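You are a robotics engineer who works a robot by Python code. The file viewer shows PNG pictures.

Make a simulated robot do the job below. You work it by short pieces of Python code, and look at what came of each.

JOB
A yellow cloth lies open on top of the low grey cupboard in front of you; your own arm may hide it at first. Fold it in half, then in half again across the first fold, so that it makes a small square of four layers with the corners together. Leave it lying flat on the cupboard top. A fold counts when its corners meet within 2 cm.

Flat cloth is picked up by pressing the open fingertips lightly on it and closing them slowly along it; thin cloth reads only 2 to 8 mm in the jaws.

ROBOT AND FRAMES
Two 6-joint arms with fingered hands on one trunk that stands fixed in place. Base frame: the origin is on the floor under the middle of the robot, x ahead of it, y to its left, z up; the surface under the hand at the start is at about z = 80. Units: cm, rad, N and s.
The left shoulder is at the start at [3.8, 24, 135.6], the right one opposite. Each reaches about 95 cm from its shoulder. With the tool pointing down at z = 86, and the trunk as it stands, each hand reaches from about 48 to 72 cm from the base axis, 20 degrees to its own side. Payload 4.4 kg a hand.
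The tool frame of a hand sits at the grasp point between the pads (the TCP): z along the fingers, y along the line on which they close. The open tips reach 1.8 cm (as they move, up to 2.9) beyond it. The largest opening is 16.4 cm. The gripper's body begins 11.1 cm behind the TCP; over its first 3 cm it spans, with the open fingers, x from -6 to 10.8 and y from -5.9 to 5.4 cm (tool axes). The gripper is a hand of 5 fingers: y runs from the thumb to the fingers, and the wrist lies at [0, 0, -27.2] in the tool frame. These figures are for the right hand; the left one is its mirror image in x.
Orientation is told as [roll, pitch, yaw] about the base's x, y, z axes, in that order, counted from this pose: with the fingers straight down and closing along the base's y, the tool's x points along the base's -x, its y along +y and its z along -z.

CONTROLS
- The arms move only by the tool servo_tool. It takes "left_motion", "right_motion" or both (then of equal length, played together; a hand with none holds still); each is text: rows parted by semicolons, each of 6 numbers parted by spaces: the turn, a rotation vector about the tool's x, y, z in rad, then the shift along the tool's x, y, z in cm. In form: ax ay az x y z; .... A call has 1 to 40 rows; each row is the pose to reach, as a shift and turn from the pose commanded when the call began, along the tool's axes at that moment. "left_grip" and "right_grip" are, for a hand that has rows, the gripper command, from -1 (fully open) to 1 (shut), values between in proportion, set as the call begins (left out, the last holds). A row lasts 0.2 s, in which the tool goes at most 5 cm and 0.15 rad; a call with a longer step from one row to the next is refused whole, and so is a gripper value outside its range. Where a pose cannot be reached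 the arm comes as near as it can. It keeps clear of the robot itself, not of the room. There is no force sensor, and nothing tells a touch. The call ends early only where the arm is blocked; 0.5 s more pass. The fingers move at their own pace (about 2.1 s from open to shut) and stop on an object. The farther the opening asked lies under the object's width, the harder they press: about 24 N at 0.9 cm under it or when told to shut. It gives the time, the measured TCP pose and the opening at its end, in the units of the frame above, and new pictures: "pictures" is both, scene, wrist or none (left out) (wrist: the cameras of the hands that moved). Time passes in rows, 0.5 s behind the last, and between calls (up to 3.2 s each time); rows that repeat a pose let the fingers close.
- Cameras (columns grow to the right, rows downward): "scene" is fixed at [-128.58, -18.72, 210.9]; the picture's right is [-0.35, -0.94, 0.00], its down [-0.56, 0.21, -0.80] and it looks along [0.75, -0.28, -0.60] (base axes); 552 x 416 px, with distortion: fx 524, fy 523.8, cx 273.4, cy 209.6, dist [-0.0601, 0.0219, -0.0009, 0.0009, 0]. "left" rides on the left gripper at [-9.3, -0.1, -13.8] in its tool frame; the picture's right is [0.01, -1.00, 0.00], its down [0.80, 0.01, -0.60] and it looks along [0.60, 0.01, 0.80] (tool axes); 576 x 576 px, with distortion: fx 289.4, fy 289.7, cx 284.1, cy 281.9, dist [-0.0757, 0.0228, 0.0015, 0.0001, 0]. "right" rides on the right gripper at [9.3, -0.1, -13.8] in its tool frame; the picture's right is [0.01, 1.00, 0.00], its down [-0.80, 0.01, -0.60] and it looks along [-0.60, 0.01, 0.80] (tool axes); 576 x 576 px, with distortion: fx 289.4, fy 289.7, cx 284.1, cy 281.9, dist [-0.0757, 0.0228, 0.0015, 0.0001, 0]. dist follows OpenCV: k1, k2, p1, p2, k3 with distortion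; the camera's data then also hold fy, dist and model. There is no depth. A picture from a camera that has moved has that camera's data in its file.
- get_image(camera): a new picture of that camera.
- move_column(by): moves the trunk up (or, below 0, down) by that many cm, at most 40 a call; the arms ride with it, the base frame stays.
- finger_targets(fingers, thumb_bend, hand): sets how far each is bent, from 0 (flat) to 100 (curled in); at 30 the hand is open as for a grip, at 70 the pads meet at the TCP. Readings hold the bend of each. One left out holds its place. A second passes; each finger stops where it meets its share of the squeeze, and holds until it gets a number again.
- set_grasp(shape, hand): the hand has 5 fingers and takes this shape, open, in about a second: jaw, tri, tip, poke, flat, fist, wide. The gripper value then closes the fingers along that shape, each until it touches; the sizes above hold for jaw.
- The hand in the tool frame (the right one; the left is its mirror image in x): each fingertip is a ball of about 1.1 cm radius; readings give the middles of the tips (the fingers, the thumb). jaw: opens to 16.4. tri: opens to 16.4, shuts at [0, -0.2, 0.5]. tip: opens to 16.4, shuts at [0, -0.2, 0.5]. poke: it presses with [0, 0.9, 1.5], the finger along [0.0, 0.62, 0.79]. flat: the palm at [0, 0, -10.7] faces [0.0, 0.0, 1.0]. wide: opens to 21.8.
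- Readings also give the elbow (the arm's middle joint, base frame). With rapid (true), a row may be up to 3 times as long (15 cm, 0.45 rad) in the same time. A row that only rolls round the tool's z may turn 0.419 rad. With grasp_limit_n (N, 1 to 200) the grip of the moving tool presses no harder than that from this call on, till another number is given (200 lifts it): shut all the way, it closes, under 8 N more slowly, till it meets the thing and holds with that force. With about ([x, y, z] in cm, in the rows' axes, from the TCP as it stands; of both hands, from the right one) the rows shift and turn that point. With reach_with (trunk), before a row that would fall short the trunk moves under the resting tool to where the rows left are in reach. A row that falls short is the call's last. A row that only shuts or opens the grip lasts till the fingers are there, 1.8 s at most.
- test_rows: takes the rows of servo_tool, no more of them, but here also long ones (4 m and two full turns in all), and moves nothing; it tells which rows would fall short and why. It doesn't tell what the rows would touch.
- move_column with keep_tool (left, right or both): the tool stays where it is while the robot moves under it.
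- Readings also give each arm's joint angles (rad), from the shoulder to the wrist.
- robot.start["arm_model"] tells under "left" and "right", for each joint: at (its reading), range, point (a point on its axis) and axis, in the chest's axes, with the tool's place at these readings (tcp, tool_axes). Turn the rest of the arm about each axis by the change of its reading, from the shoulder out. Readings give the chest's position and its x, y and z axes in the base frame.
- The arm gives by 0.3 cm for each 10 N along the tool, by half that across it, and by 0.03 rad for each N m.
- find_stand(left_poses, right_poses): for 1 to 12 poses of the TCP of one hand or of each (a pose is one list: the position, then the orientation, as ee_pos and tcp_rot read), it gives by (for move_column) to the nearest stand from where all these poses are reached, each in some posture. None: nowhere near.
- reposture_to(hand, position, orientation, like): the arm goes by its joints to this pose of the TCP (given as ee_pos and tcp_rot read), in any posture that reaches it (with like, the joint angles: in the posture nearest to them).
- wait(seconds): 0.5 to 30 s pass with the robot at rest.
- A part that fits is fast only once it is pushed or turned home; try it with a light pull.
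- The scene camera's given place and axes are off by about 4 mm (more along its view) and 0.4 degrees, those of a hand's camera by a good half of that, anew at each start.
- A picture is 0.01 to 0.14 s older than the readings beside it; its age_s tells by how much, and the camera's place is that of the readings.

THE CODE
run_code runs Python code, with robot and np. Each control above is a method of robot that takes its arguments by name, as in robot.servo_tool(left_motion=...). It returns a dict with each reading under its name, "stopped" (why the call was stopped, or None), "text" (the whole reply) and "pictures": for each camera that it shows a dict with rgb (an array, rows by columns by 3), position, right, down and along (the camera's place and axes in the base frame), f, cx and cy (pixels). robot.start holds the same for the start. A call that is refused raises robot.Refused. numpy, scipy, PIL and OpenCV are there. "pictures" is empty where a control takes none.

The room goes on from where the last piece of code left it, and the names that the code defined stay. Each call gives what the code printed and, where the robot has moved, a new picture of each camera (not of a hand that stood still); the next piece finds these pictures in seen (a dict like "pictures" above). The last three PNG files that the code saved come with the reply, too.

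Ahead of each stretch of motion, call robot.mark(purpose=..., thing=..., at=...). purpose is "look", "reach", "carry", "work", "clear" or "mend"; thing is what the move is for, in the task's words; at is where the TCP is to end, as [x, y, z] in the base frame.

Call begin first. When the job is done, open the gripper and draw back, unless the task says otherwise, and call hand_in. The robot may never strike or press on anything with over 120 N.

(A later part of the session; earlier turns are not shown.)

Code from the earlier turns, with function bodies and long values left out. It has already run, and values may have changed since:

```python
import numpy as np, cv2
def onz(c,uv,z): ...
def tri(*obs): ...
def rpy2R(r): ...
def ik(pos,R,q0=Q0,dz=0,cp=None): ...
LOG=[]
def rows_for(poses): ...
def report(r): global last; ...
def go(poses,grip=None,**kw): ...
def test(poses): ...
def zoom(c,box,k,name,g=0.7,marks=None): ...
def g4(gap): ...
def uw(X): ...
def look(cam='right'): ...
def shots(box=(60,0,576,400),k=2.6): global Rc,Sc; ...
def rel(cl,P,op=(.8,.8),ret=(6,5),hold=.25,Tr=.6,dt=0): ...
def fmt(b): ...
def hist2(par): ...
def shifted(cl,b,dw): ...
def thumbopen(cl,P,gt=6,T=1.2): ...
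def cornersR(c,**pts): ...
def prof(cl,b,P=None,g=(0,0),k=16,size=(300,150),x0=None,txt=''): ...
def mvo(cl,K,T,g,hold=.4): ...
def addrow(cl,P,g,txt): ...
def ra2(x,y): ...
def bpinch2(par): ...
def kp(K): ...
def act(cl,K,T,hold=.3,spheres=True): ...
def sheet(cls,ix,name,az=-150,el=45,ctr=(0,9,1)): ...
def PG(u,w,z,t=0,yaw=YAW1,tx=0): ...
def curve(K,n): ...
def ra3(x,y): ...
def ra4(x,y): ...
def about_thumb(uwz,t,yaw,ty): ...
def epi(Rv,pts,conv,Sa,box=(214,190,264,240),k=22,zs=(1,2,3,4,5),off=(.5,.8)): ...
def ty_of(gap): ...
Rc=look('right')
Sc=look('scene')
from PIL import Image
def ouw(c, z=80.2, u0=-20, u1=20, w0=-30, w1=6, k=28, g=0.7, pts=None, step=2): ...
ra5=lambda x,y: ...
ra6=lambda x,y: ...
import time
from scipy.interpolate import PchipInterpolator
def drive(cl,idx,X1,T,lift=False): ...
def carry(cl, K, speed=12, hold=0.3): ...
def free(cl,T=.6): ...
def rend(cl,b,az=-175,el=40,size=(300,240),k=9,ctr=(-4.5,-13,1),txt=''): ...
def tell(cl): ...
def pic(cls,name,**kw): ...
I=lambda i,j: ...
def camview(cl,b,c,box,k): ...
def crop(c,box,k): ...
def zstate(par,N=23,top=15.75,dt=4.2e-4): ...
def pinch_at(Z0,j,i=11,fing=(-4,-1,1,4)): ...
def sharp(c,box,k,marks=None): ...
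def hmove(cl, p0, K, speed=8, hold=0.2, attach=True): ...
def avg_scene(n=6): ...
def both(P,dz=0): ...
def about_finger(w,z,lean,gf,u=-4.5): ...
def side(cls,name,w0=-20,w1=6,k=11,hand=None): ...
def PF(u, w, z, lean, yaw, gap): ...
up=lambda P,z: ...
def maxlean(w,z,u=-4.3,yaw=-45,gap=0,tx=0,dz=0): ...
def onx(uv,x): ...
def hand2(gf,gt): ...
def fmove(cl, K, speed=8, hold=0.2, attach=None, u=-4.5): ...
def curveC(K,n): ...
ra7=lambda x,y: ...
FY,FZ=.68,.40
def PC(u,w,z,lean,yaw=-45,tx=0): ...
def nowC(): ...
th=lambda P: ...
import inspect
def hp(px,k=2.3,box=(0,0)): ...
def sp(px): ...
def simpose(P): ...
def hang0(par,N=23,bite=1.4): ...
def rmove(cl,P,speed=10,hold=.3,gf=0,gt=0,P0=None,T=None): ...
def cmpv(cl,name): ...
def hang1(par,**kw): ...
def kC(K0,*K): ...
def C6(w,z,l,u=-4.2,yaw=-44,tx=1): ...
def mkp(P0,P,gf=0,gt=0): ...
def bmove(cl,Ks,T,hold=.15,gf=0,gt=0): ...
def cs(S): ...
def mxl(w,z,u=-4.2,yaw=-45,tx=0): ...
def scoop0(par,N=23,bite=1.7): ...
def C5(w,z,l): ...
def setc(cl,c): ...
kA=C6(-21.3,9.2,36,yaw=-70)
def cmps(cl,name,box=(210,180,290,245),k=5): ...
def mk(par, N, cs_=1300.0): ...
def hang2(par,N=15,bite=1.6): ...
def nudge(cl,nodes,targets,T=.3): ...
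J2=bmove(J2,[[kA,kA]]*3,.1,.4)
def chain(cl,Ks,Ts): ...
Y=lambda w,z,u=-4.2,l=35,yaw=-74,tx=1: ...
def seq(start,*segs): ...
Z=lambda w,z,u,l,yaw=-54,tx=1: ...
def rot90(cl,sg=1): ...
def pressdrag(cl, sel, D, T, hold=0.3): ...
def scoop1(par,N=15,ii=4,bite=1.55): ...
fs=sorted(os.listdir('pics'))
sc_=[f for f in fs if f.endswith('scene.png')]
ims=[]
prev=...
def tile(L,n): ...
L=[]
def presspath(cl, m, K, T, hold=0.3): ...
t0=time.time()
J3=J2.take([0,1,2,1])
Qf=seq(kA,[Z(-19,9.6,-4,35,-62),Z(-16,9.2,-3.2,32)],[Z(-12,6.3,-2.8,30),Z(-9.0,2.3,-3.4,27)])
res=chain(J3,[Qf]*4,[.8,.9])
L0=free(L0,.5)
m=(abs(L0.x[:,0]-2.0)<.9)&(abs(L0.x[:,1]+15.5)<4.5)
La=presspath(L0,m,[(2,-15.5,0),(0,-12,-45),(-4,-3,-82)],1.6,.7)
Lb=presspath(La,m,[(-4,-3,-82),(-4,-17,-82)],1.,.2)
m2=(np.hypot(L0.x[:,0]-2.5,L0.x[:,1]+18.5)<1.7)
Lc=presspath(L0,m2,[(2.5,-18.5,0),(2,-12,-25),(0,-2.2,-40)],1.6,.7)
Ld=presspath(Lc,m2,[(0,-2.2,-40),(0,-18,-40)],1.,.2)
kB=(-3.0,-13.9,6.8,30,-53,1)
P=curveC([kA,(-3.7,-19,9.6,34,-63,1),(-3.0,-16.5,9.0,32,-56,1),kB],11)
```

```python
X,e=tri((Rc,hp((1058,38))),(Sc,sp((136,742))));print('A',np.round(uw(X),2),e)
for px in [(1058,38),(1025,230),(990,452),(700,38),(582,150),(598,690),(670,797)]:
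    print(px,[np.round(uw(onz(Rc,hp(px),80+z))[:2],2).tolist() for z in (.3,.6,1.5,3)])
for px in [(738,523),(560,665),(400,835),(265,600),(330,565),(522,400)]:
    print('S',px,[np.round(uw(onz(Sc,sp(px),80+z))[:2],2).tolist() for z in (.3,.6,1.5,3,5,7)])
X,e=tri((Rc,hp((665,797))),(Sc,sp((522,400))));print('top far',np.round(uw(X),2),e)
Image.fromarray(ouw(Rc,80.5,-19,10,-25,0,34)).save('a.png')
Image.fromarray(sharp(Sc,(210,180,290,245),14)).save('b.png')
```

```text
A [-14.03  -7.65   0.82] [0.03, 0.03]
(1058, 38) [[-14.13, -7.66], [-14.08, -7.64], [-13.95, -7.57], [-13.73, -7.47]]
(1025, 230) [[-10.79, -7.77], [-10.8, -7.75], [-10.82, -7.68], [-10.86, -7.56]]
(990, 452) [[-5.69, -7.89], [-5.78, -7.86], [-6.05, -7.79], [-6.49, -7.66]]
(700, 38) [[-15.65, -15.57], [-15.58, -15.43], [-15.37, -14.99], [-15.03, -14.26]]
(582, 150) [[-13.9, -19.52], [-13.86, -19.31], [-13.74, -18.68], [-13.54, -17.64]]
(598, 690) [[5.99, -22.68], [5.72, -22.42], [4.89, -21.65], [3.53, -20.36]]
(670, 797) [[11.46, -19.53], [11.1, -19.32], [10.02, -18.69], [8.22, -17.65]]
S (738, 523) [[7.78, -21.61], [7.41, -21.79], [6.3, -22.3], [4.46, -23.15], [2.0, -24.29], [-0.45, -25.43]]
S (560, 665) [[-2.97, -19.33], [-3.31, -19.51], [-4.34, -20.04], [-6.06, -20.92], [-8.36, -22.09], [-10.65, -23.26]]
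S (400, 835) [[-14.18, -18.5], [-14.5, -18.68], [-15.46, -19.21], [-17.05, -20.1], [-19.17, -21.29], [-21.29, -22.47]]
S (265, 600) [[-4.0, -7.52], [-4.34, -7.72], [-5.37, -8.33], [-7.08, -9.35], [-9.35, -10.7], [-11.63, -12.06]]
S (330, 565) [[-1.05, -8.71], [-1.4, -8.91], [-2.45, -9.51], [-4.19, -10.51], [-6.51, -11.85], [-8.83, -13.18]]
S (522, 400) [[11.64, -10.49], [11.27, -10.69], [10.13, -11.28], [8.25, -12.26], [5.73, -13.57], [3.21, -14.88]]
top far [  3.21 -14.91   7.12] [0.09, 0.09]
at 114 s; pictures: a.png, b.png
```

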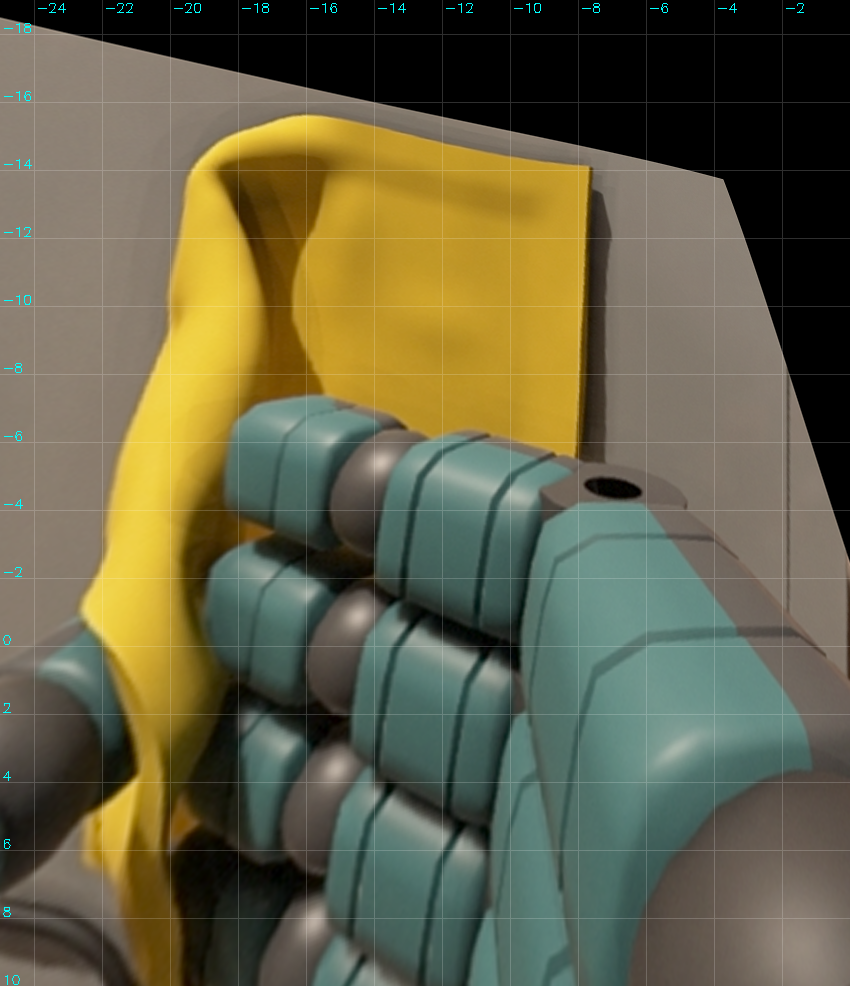

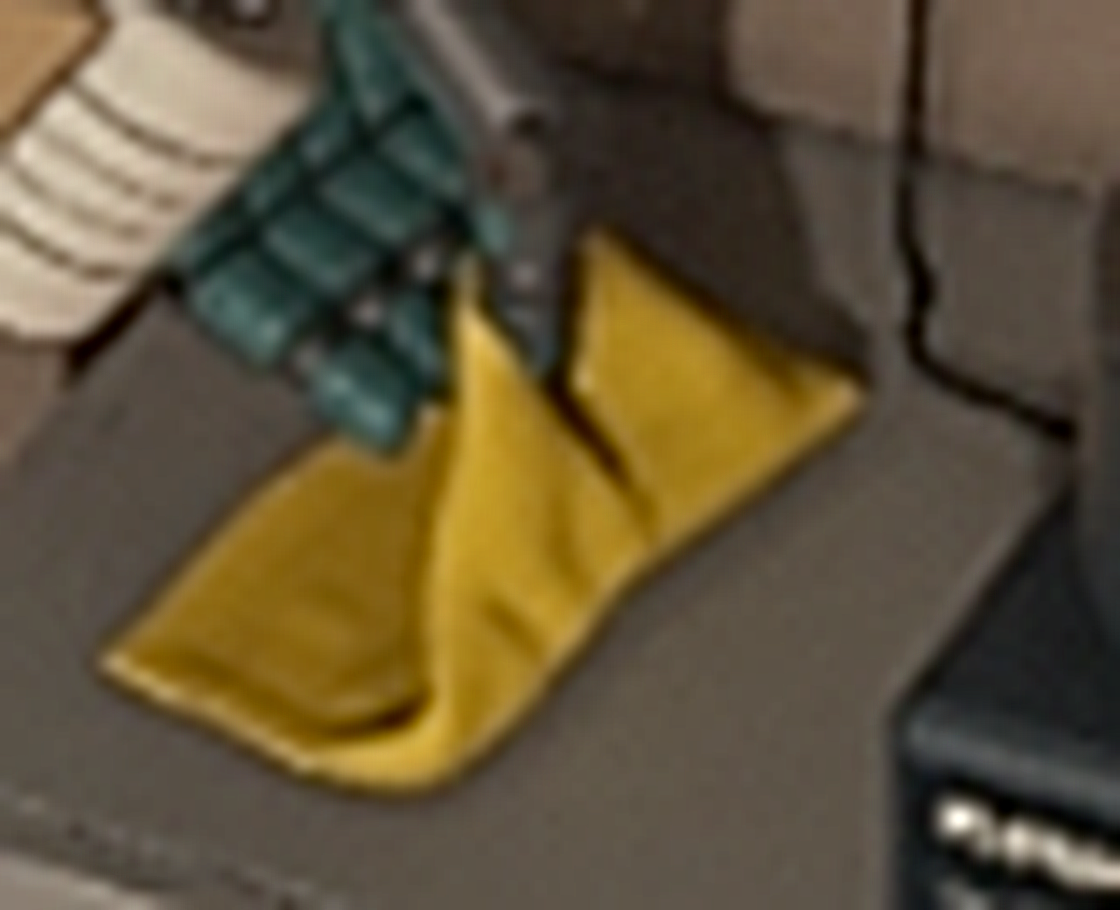

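```python
kC=(-3.6,-10.5,3.9,28,-52,1)
P=curveC([kB,(-3.1,-11.8,6.5,29,-53,1),kC],9)
test(P)
robot.mark(purpose='work',thing='yellow cloth',at=np.round(P[-1][0],1).tolist())
r=go(P)
shots((0,0,576,420),2.3)
```

```text
every row is in reach
right fingertips at the last pose, as now bent (base frame): [[34.7, -60.3, 83.6], [36.4, -62.6, 83.6], [38.1, -64.9, 83.6], [39.9, -67.2, 83.6], [35.8, -64.9, 84.6]]
t 116.2 stopped None pos [ 37.07 -64.06  84.41] err [ 0.13 -0.09 -0.16] rot err [ 0.19 -0.32 -0.07] gap 3.31 bend [71.0, 70.0]
 tips [[4.28, 0.86, 0.46], [1.39, 0.87, 0.34], [-1.39, 0.78, 0.38], [-4.23, 0.86, 0.36], [-0.02, -1.45, 0.4]] q [0.298, 0.766, 0.0, 1.171, -2.775, 1.88, 2.239]
 tips world [[34.87, -60.34, 83.65], [36.69, -62.58, 83.71], [38.32, -64.84, 83.69], [40.12, -67.04, 83.64], [35.92, -64.98, 84.74]]
at 117 s; pictures: scene, right, a.png, b.png
```

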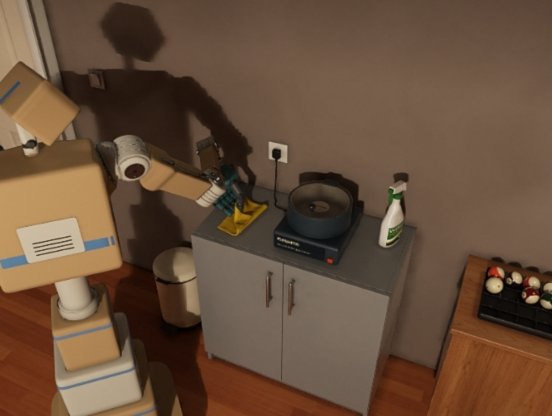

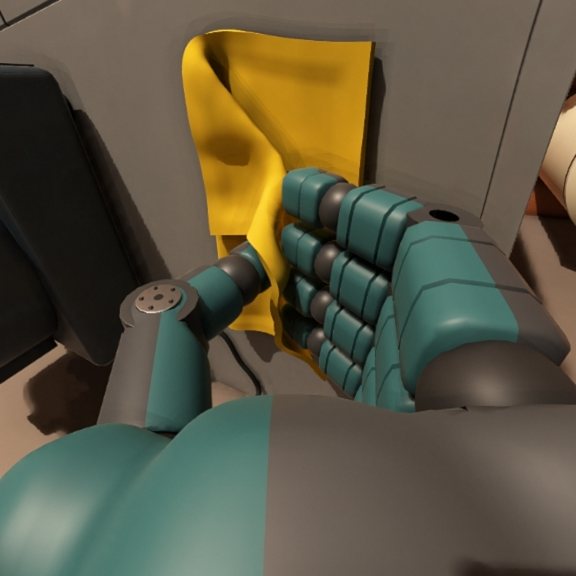

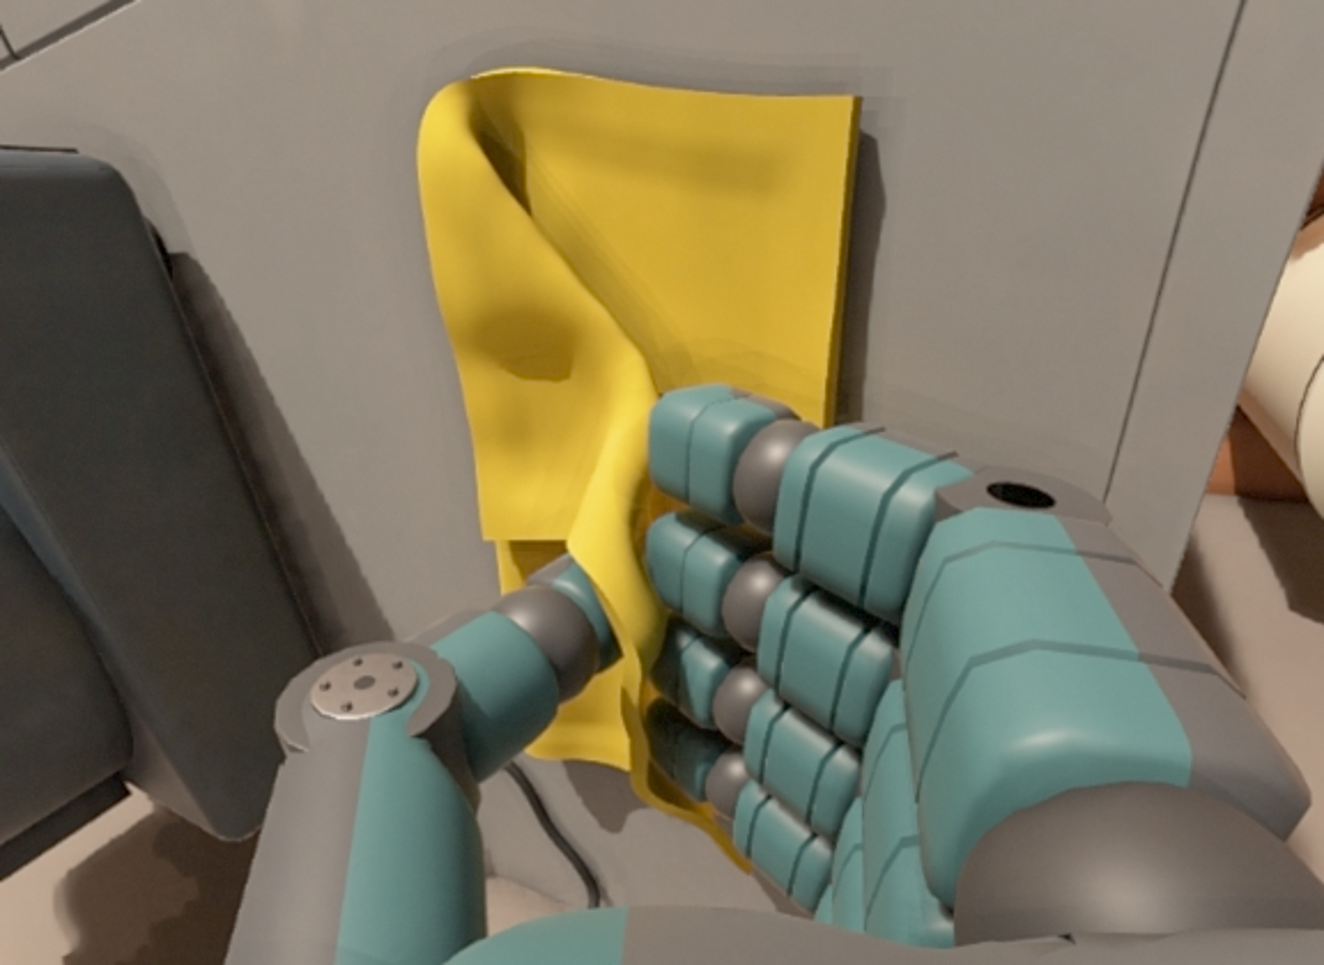

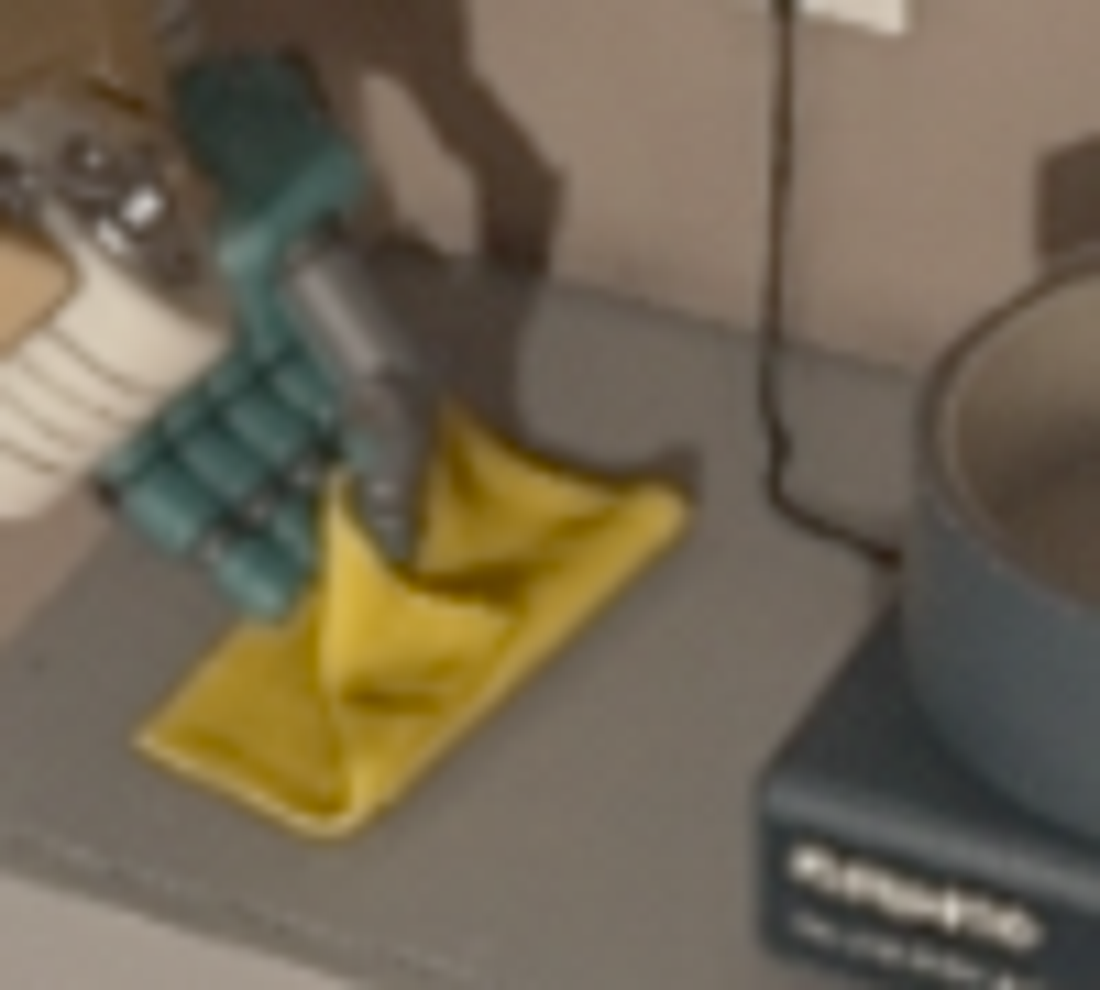

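```python
X,e=tri((Rc,hp((858,97))),(Sc,sp((136,742))));print('A',np.round(uw(X),2),e)
X,e=tri((Rc,hp((483,540))),(Sc,sp((522,615))));print('D',np.round(uw(X),2),e)
for px in [(858,97),(833,420),(420,150),(497,545),(503,590),(530,755),(750,868),(640,795)]:
    print(px,[np.round(uw(onz(Rc,hp(px),80+z))[:2],2).tolist() for z in (.3,.7,1.5,3,4.5)])
for px in [(692,512),(530,665),(350,828),(240,628),(452,405)]:
    print('S',px,[np.round(uw(onz(Sc,sp(px),80+z))[:2],2).tolist() for z in (.3,.7,1.5,3,4.5)])
Image.fromarray(ouw(Rc,80.7,-19,10,-25,0,34)).save('a.png')
Image.fromarray(sharp(Sc,(210,180,290,245),14)).save('b.png')
```

```text
A [-13.87  -7.55   0.66] [0.03, 0.03]
D [ -3.95 -18.21   2.74] [0.19, 0.19]
(858, 97) [[-13.93, -7.61], [-13.89, -7.51], [-13.79, -7.32], [-13.61, -6.94], [-13.42, -6.57]]
(833, 420) [[-7.55, -7.9], [-7.66, -7.79], [-7.88, -7.58], [-8.28, -7.18], [-8.68, -6.78]]
(420, 150) [[-14.58, -19.42], [-14.51, -19.04], [-14.39, -18.26], [-14.15, -16.81], [-13.9, -15.36]]
(497, 545) [[-2.68, -19.92], [-2.9, -19.52], [-3.35, -18.72], [-4.2, -17.22], [-5.05, -15.73]]
(503, 590) [[-0.79, -20.16], [-1.06, -19.75], [-1.6, -18.94], [-2.62, -17.42], [-3.65, -15.9]]
(530, 755) [[7.83, -20.99], [7.35, -20.57], [6.39, -19.72], [4.58, -18.12], [2.77, -16.53]]
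(750, 868) [[10.3, -10.38], [9.76, -10.21], [8.67, -9.88], [6.64, -9.25], [4.6, -8.63]]
(640, 795) [[8.07, -15.25], [7.59, -14.96], [6.61, -14.39], [4.78, -13.32], [2.94, -12.25]]
S (692, 512) [[7.69, -19.72], [7.2, -19.95], [6.22, -20.42], [4.38, -21.29], [2.53, -22.17]]
S (530, 665) [[-3.43, -18.32], [-3.89, -18.56], [-4.8, -19.04], [-6.51, -19.93], [-8.23, -20.82]]
S (350, 828) [[-14.58, -16.7], [-15.0, -16.94], [-15.85, -17.43], [-17.43, -18.34], [-19.02, -19.25]]
S (240, 628) [[-5.91, -7.5], [-6.36, -7.77], [-7.26, -8.31], [-8.94, -9.32], [-10.63, -10.34]]
S (452, 405) [[10.2, -8.14], [9.7, -8.41], [8.7, -8.95], [6.83, -9.96], [4.96, -10.97]]
at 117 s; pictures: a.png, b.png
```

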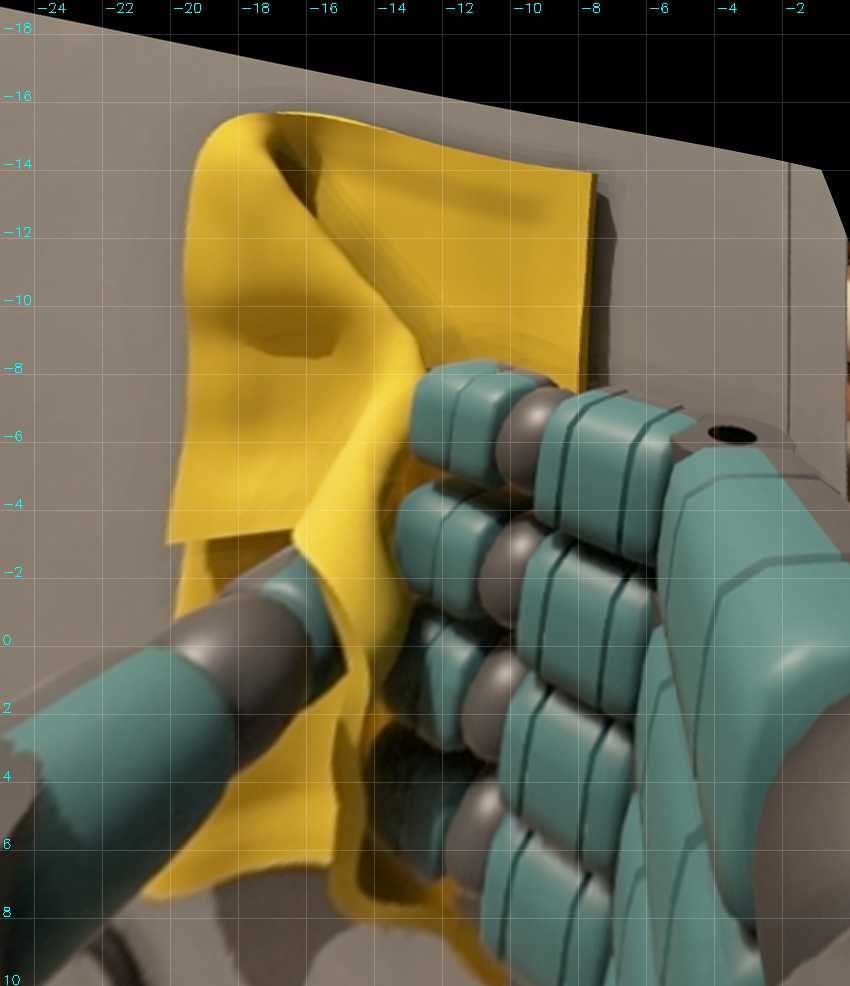

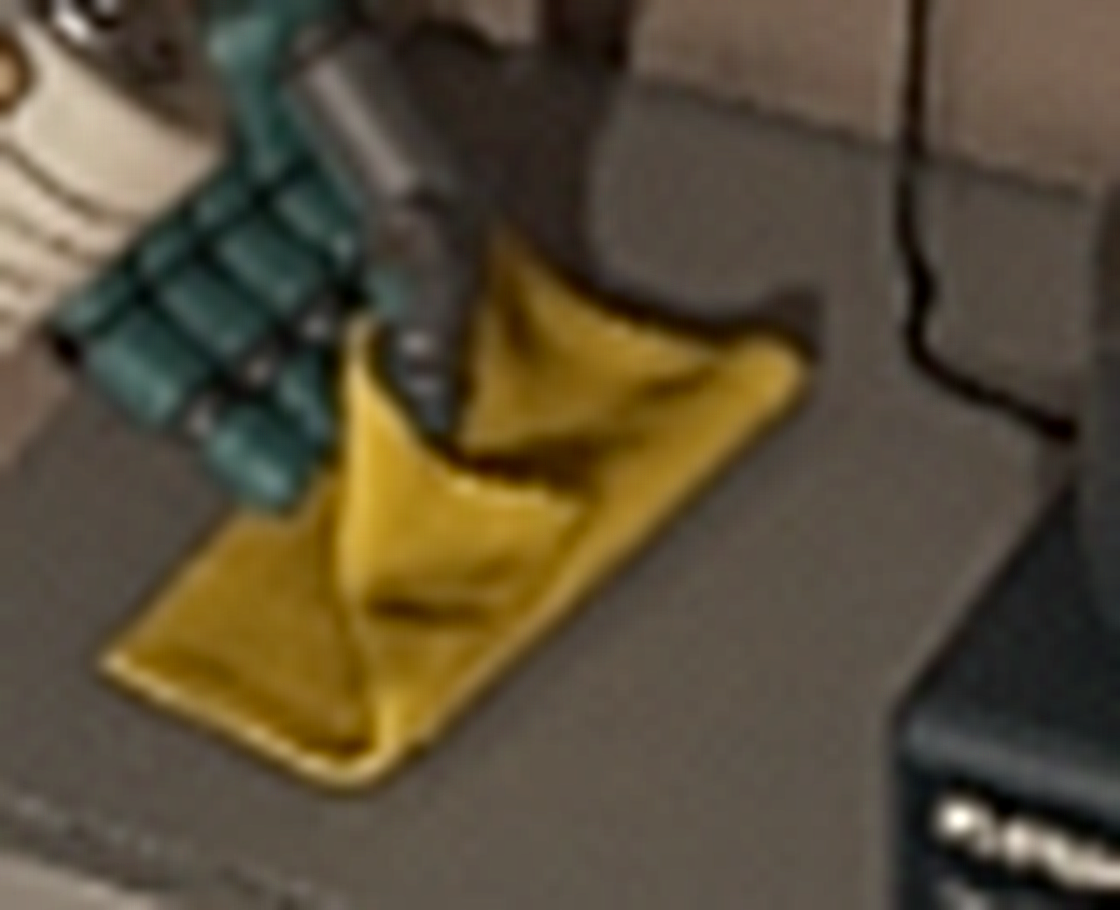

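```python
kD=(-3.6,-10.45,2.45,27,-51,1)
P=curveC([kC,kD],4)
robot.mark(purpose='work',thing='yellow cloth',at=np.round(P[-1][0],1).tolist())
r=go(P)
robot.mark(purpose='clear',thing='yellow cloth',at=np.round(P[-1][0],1).tolist())
r=robot.finger_targets(thumb_bend=58,hand='right');report(r)
shots((0,0,576,420),2.3)
```

```text
t 118.2 stopped None pos [ 36.93 -64.12  82.92] err [-0.04 -0.17 -0.2 ] rot err [-0.07 -0.49 -0.01] gap 3.31 bend [71.0, 70.0]
 tips [[4.28, 0.86, 0.46], [1.39, 0.87, 0.34], [-1.39, 0.78, 0.38], [-4.23, 0.86, 0.36], [-0.02, -1.45, 0.4]] q [0.284, 0.759, 0.0, 1.157, -2.768, 1.831, 2.225]
 tips world [[34.68, -60.43, 82.15], [36.54, -62.64, 82.23], [38.21, -64.87, 82.22], [40.05, -67.03, 82.18], [35.79, -65.06, 83.22]]
t 119.6 stopped None pos [ 36.96 -64.09  82.92] err [-0.01 -0.14 -0.2 ] rot err [-0.07 -0.59  0.04] gap 4.37 bend [72.0, 61.0]
 tips [[4.33, 0.73, 0.38], [1.4, 0.77, 0.39], [-1.42, 0.68, 0.45], [-4.32, 0.74, 0.42], [0.04, -3.35, 0.37]] q [0.284, 0.759, 0.0, 1.159, -2.768, 1.831, 2.227]
 tips world [[34.62, -60.41, 82.28], [36.48, -62.68, 82.23], [38.16, -64.94, 82.2], [40.03, -67.16, 82.18], [34.48, -66.04, 84.11]]
at 120 s; pictures: scene, right, a.png, b.png
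```

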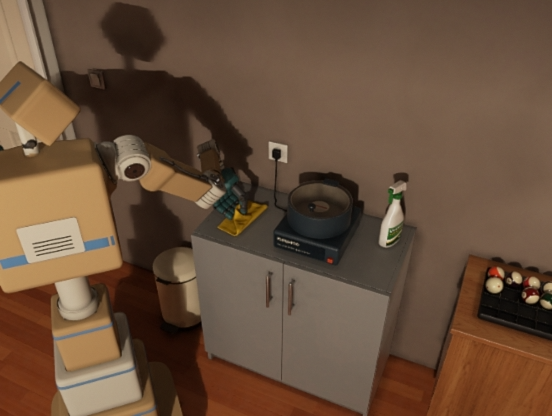

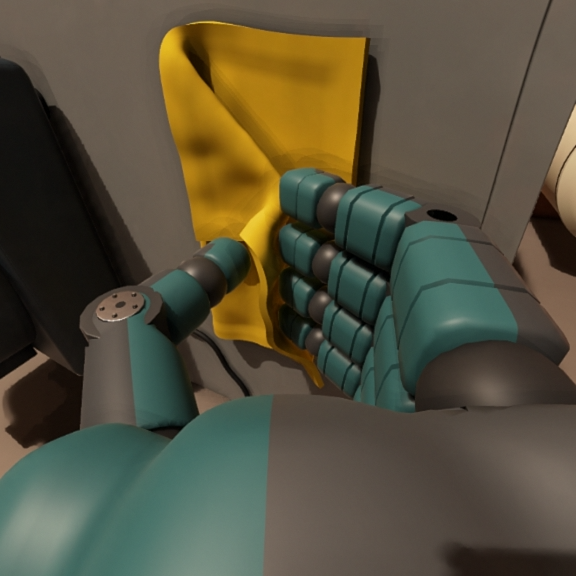

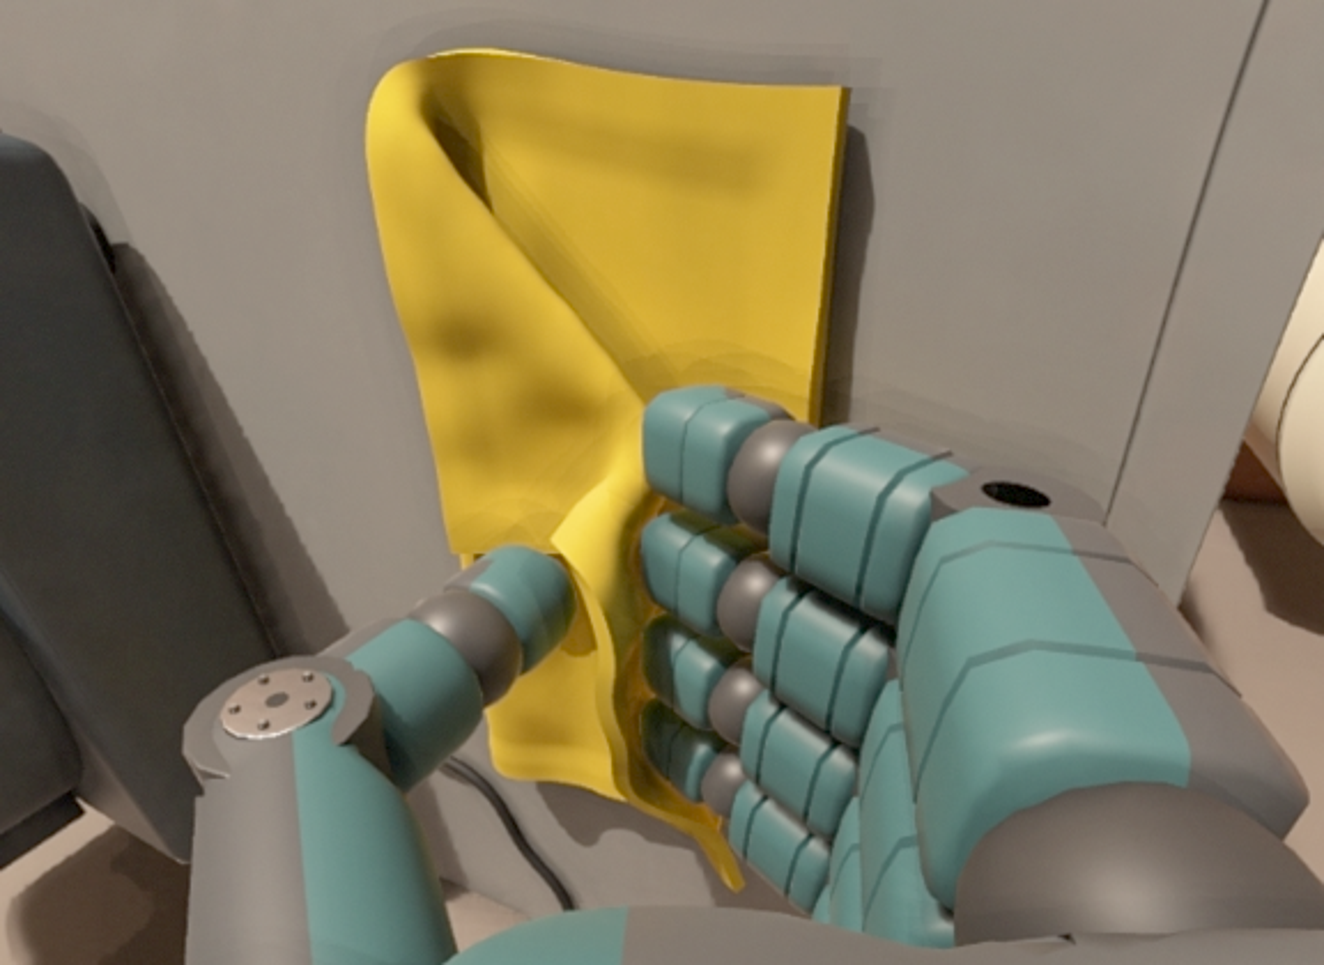

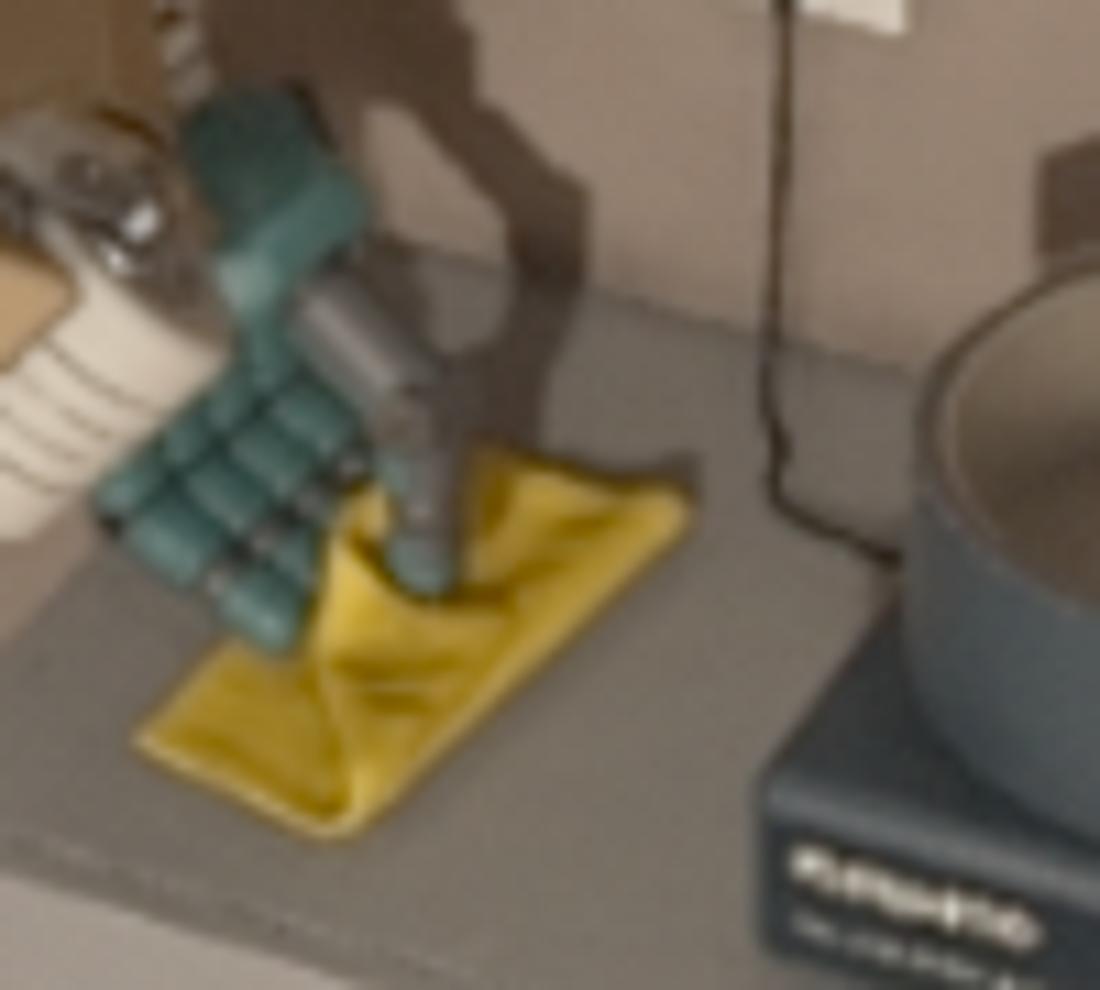

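```python
for b in [(515,618),(510,625),(520,612)]:
    X,e=tri((Rc,hp((450,553))),(Sc,sp(b)));print('D',np.round(uw(X),2),e)
X,e=tri((Rc,hp((552,540))),(Sc,sp((340,528))));print('kink',np.round(uw(X),2),e)
print('C',[np.round(uw(onz(Rc,hp((738,888)),80+z)),2).tolist() for z in (.7,1.5,2.5,3.5)])
print('cam',np.round(uw(np.array(Rc['position'])),2))
zoom(Rc,(150,180,340,400),5,'a.png',.75)
Image.fromarray(sharp(Sc,(215,190,275,240),19)).save('b.png')
r2=look('left')
print(np.round(uw(np.array(r2['pictures']['left']['position'])),1))
Image.fromarray(r2['pictures']['left']['rgb']).save('c.png')
```

```text
D [ -4.13 -17.99   2.61] [0.23, 0.23]
D [ -4.26 -17.94   2.53] [0.08, 0.08]
D [ -4.01 -18.06   2.68] [0.37, 0.37]
kink [ -6.42 -11.84   5.95] [0.65, 0.65]
C [[9.06, -9.74, 0.7], [7.89, -9.42, 1.5], [6.43, -9.02, 2.5], [4.97, -8.62, 3.5]]
cam [-12.17  -3.92  15.25]
[-39.3  77.9  31.5]
at 120 s; pictures: a.png, b.png, c.png
```

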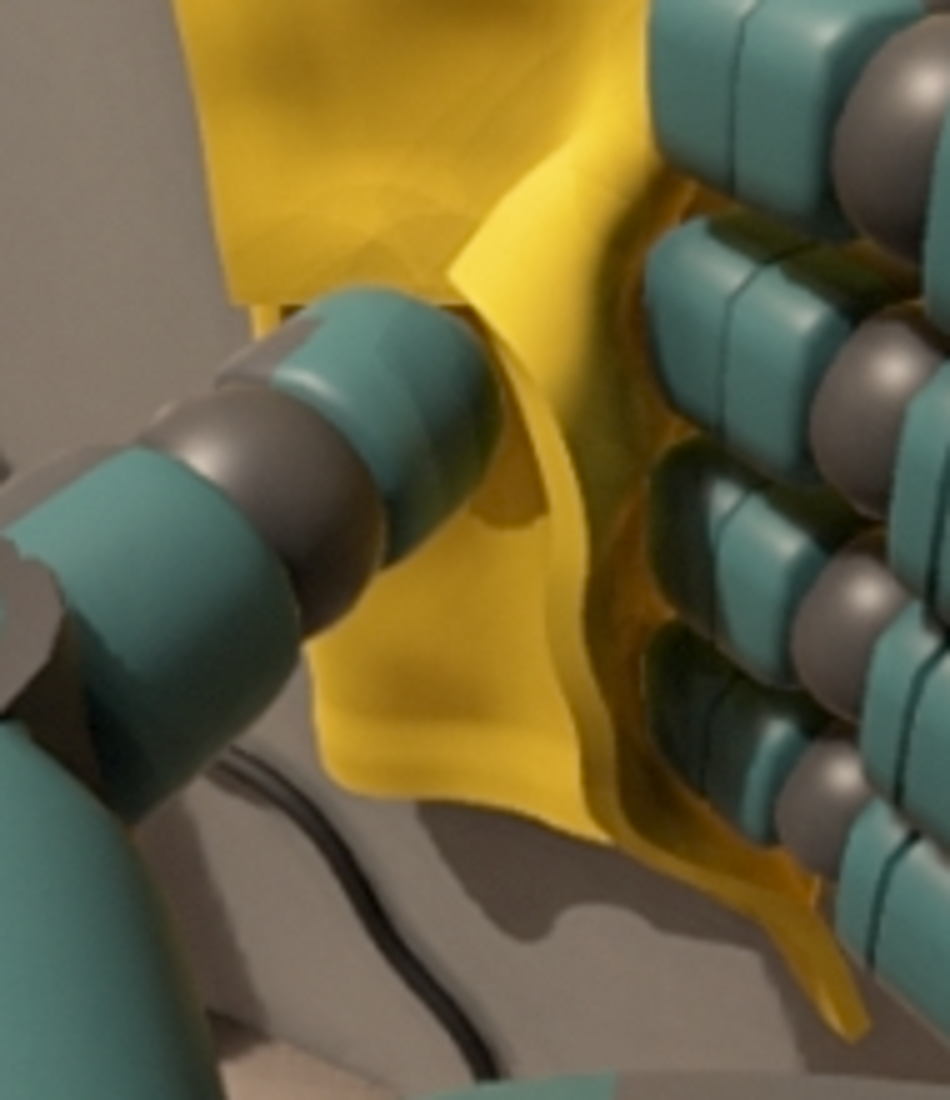

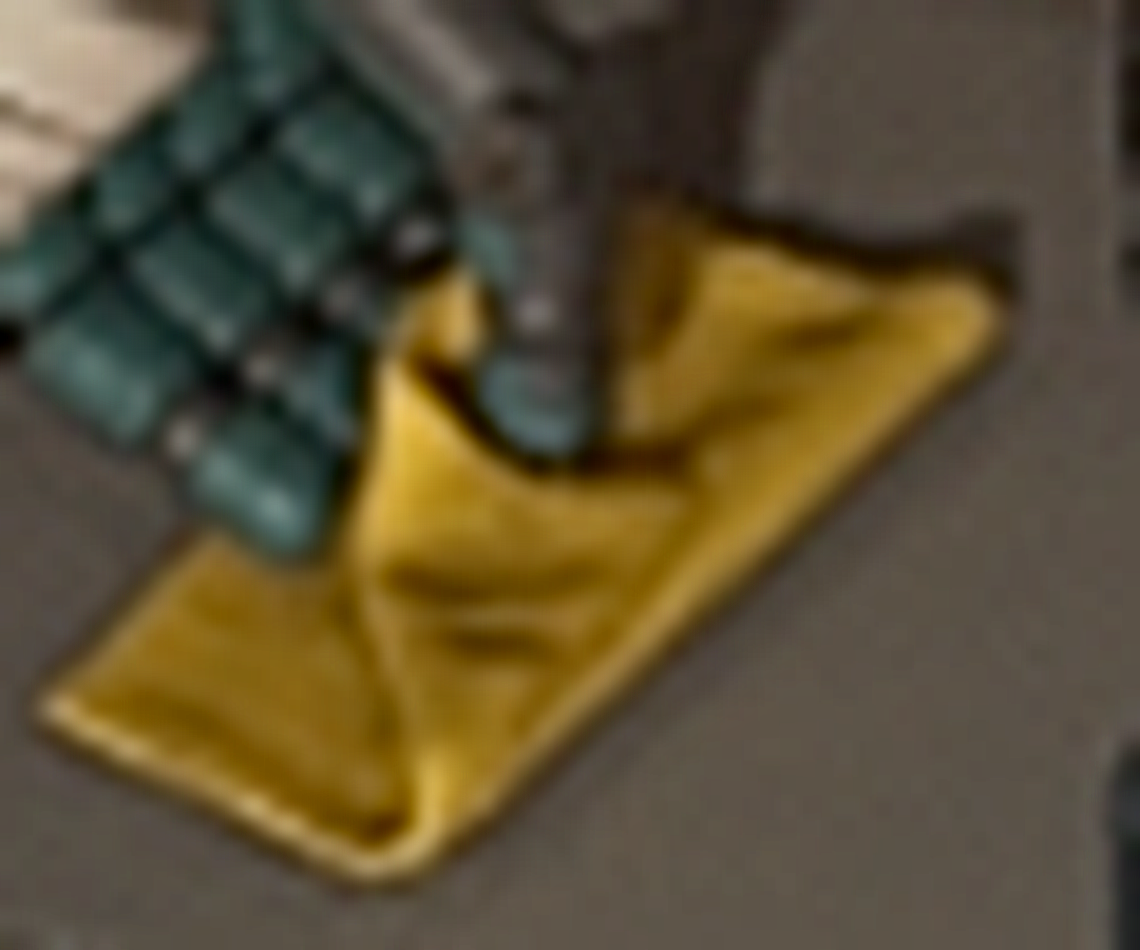

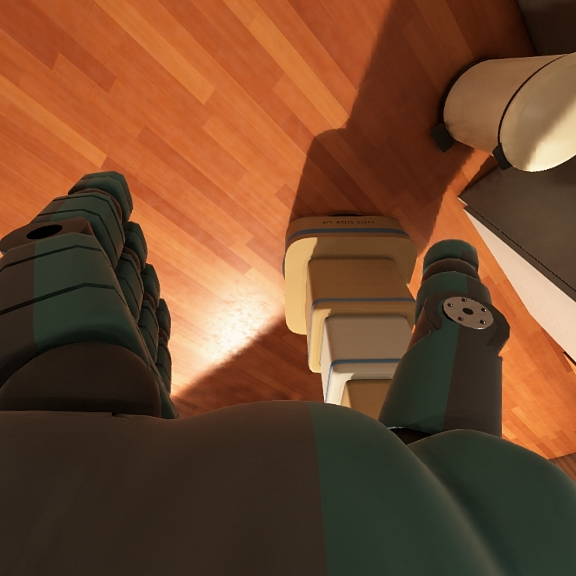

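```python
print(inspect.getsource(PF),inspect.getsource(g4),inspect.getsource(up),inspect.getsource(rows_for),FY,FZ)
for r in LOG[-22:]:
    p=np.array(r['right_ee_pos']);R=rpy2R(r['right_tcp_rot']);t=np.array(r['right_fingertips'])@R.T+p
    print(r['clock'],r['right_finger_gap'],np.round(np.degrees(r['right_tcp_rot'])),np.round([uw(x)[2] for x in t],2),np.round(np.mean([uw(x) for x in t[:4]],0)[:2],1),np.round(np.array(r['right_fingertips'])[[1,4],1:],2).tolist())
qn=np.array(last['right_joint angles'])
for (u,w,yaw) in [(4,-15,39),(2,-10,10),(0,-4,-5),(-2,-2.5,-25),(-4,-2,-45),(-4,-17,-45)]:
    q0=qn.copy();q0[6]-=np.radians(yaw+51)
    for l in (10,15,20):
        p,R=PC(u,w,1.8,l,yaw,0);q,e=ik(p,R,q0,0);print(u,w,yaw,l,np.round(q,2),round(e,3))
```

```text
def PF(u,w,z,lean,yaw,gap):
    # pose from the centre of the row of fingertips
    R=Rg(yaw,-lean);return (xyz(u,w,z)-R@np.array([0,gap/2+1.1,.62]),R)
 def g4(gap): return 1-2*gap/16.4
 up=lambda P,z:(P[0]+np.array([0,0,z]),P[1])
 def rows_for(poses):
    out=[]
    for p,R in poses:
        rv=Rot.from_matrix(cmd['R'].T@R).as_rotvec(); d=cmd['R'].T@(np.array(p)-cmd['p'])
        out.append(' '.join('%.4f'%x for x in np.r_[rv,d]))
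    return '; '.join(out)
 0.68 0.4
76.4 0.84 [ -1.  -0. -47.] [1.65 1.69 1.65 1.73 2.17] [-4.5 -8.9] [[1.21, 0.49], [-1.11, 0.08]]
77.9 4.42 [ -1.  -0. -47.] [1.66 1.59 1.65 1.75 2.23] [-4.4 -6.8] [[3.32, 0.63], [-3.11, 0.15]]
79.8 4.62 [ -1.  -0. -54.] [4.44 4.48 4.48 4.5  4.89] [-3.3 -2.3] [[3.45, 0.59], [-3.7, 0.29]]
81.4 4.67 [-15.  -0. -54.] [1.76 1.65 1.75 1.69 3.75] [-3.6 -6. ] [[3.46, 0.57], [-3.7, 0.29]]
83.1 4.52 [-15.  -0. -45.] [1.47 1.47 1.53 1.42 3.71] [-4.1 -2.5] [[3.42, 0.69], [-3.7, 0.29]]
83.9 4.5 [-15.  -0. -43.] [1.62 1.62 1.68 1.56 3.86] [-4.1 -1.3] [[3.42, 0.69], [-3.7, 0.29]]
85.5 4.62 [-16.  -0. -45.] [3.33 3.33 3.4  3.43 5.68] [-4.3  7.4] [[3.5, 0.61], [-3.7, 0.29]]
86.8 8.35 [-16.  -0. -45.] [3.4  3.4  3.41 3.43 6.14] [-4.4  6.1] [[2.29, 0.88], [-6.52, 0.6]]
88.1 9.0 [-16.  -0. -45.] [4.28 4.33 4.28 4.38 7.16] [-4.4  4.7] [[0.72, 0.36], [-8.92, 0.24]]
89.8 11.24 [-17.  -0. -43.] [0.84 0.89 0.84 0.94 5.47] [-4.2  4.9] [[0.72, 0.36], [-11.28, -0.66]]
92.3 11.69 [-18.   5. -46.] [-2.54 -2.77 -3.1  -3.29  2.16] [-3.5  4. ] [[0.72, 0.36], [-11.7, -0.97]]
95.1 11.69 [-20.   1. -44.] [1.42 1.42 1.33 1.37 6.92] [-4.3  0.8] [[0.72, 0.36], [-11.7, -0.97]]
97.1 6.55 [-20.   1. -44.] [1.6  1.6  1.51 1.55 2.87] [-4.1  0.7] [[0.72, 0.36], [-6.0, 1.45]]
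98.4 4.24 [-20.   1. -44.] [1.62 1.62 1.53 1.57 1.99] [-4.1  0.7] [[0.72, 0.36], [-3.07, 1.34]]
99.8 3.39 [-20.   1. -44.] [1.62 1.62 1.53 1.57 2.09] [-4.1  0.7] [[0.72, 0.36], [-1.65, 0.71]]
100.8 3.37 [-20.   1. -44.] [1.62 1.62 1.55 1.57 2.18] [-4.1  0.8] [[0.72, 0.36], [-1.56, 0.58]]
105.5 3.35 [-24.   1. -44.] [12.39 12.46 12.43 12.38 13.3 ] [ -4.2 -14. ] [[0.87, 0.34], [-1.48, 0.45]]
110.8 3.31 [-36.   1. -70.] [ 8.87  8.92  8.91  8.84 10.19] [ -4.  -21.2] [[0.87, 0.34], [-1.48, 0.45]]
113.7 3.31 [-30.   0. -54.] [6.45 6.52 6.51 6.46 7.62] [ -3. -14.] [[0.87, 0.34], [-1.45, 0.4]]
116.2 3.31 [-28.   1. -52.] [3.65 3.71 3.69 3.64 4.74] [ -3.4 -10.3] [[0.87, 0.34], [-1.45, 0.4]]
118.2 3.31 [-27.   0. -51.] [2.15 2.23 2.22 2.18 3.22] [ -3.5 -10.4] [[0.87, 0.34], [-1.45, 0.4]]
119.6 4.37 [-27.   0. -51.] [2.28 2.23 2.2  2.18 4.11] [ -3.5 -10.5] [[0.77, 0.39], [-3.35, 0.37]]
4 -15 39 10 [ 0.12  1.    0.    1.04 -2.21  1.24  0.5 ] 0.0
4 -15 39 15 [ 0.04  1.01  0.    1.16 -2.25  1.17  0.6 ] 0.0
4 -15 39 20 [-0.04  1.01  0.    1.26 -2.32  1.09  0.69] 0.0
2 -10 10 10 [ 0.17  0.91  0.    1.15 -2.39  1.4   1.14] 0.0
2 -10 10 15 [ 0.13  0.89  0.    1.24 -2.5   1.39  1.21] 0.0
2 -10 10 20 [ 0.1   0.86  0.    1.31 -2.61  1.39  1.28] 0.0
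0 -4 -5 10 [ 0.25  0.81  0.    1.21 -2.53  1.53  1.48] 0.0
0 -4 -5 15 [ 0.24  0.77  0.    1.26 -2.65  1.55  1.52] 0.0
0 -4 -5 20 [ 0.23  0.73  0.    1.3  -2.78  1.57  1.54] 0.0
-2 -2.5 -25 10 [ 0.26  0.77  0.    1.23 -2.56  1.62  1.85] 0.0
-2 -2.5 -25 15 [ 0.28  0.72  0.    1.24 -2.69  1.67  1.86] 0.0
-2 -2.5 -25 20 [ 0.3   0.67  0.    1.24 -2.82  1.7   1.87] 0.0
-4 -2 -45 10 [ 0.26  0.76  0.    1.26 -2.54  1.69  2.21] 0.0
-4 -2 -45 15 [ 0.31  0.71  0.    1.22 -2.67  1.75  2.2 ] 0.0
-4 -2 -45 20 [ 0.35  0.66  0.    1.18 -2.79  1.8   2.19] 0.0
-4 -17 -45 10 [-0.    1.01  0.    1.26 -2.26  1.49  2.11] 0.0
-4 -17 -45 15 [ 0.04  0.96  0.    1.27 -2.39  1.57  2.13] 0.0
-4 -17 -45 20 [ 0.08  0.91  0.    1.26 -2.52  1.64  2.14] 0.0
at 120 s; pictures: none, as the robot has not moved
```

```python
K=[kD,(-3.5,-8,2.7,17,-51,1),(-3.4,-5.6,2.8,6,-50,0),(-3.2,-4.0,3.4,0,-48,0),(-2.2,-3.6,6.5,2,-40,0),(-.5,-5.5,9,5,-25,0)]
P=curveC(K,16)
for p,R in P[:12]: print(np.round(uw(p+R@np.array([0,-3.35,.37])),1),end=' ')
test(P)
robot.mark(purpose='clear',thing='yellow cloth',at=np.round(P[-1][0],1).tolist())
r=go(P)
shots((0,0,576,420),2.3)
```

```text
[ -4.  -13.6   4.2] [ -3.9 -13.    4.2] [ -3.9 -12.3   4. ] [ -3.9 -11.5   3.8] [ -3.8 -10.7   3.6] [-3.8 -9.9  3.3] [-3.7 -8.9  3.2] [-3.4 -8.   3.4] [-3.  -7.8  4.3] [-2.4 -7.7  5.7] [-1.8 -7.6  6.7] [-1.2 -7.7  7.5] every row is in reach
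right fingertips at the last pose, as now bent (base frame): [[39.0, -60.6, 88.7], [41.6, -61.8, 88.8], [44.2, -63.0, 88.8], [46.8, -64.2, 88.8], [41.2, -66.2, 89.2]]
t 123.3 stopped None pos [ 42.71 -62.98  89.34] err [-0.01 -0.03 -0.12] rot err [ 0.27 -0.47 -0.09] gap 4.91 bend [72.0, 57.0]
 tips [[4.33, 0.73, 0.38], [1.4, 0.77, 0.39], [-1.42, 0.68, 0.45], [-4.32, 0.74, 0.42], [0.06, -4.14, 0.35]] q [0.195, 0.998, 0.0, 1.347, -2.251, 1.644, 1.868]
 tips world [[39.08, -60.53, 88.86], [41.75, -61.73, 88.87], [44.27, -63.0, 88.84], [46.93, -64.16, 88.89], [40.91, -66.72, 89.37]]
at 123 s; pictures: scene, right, a.png, b.png
```

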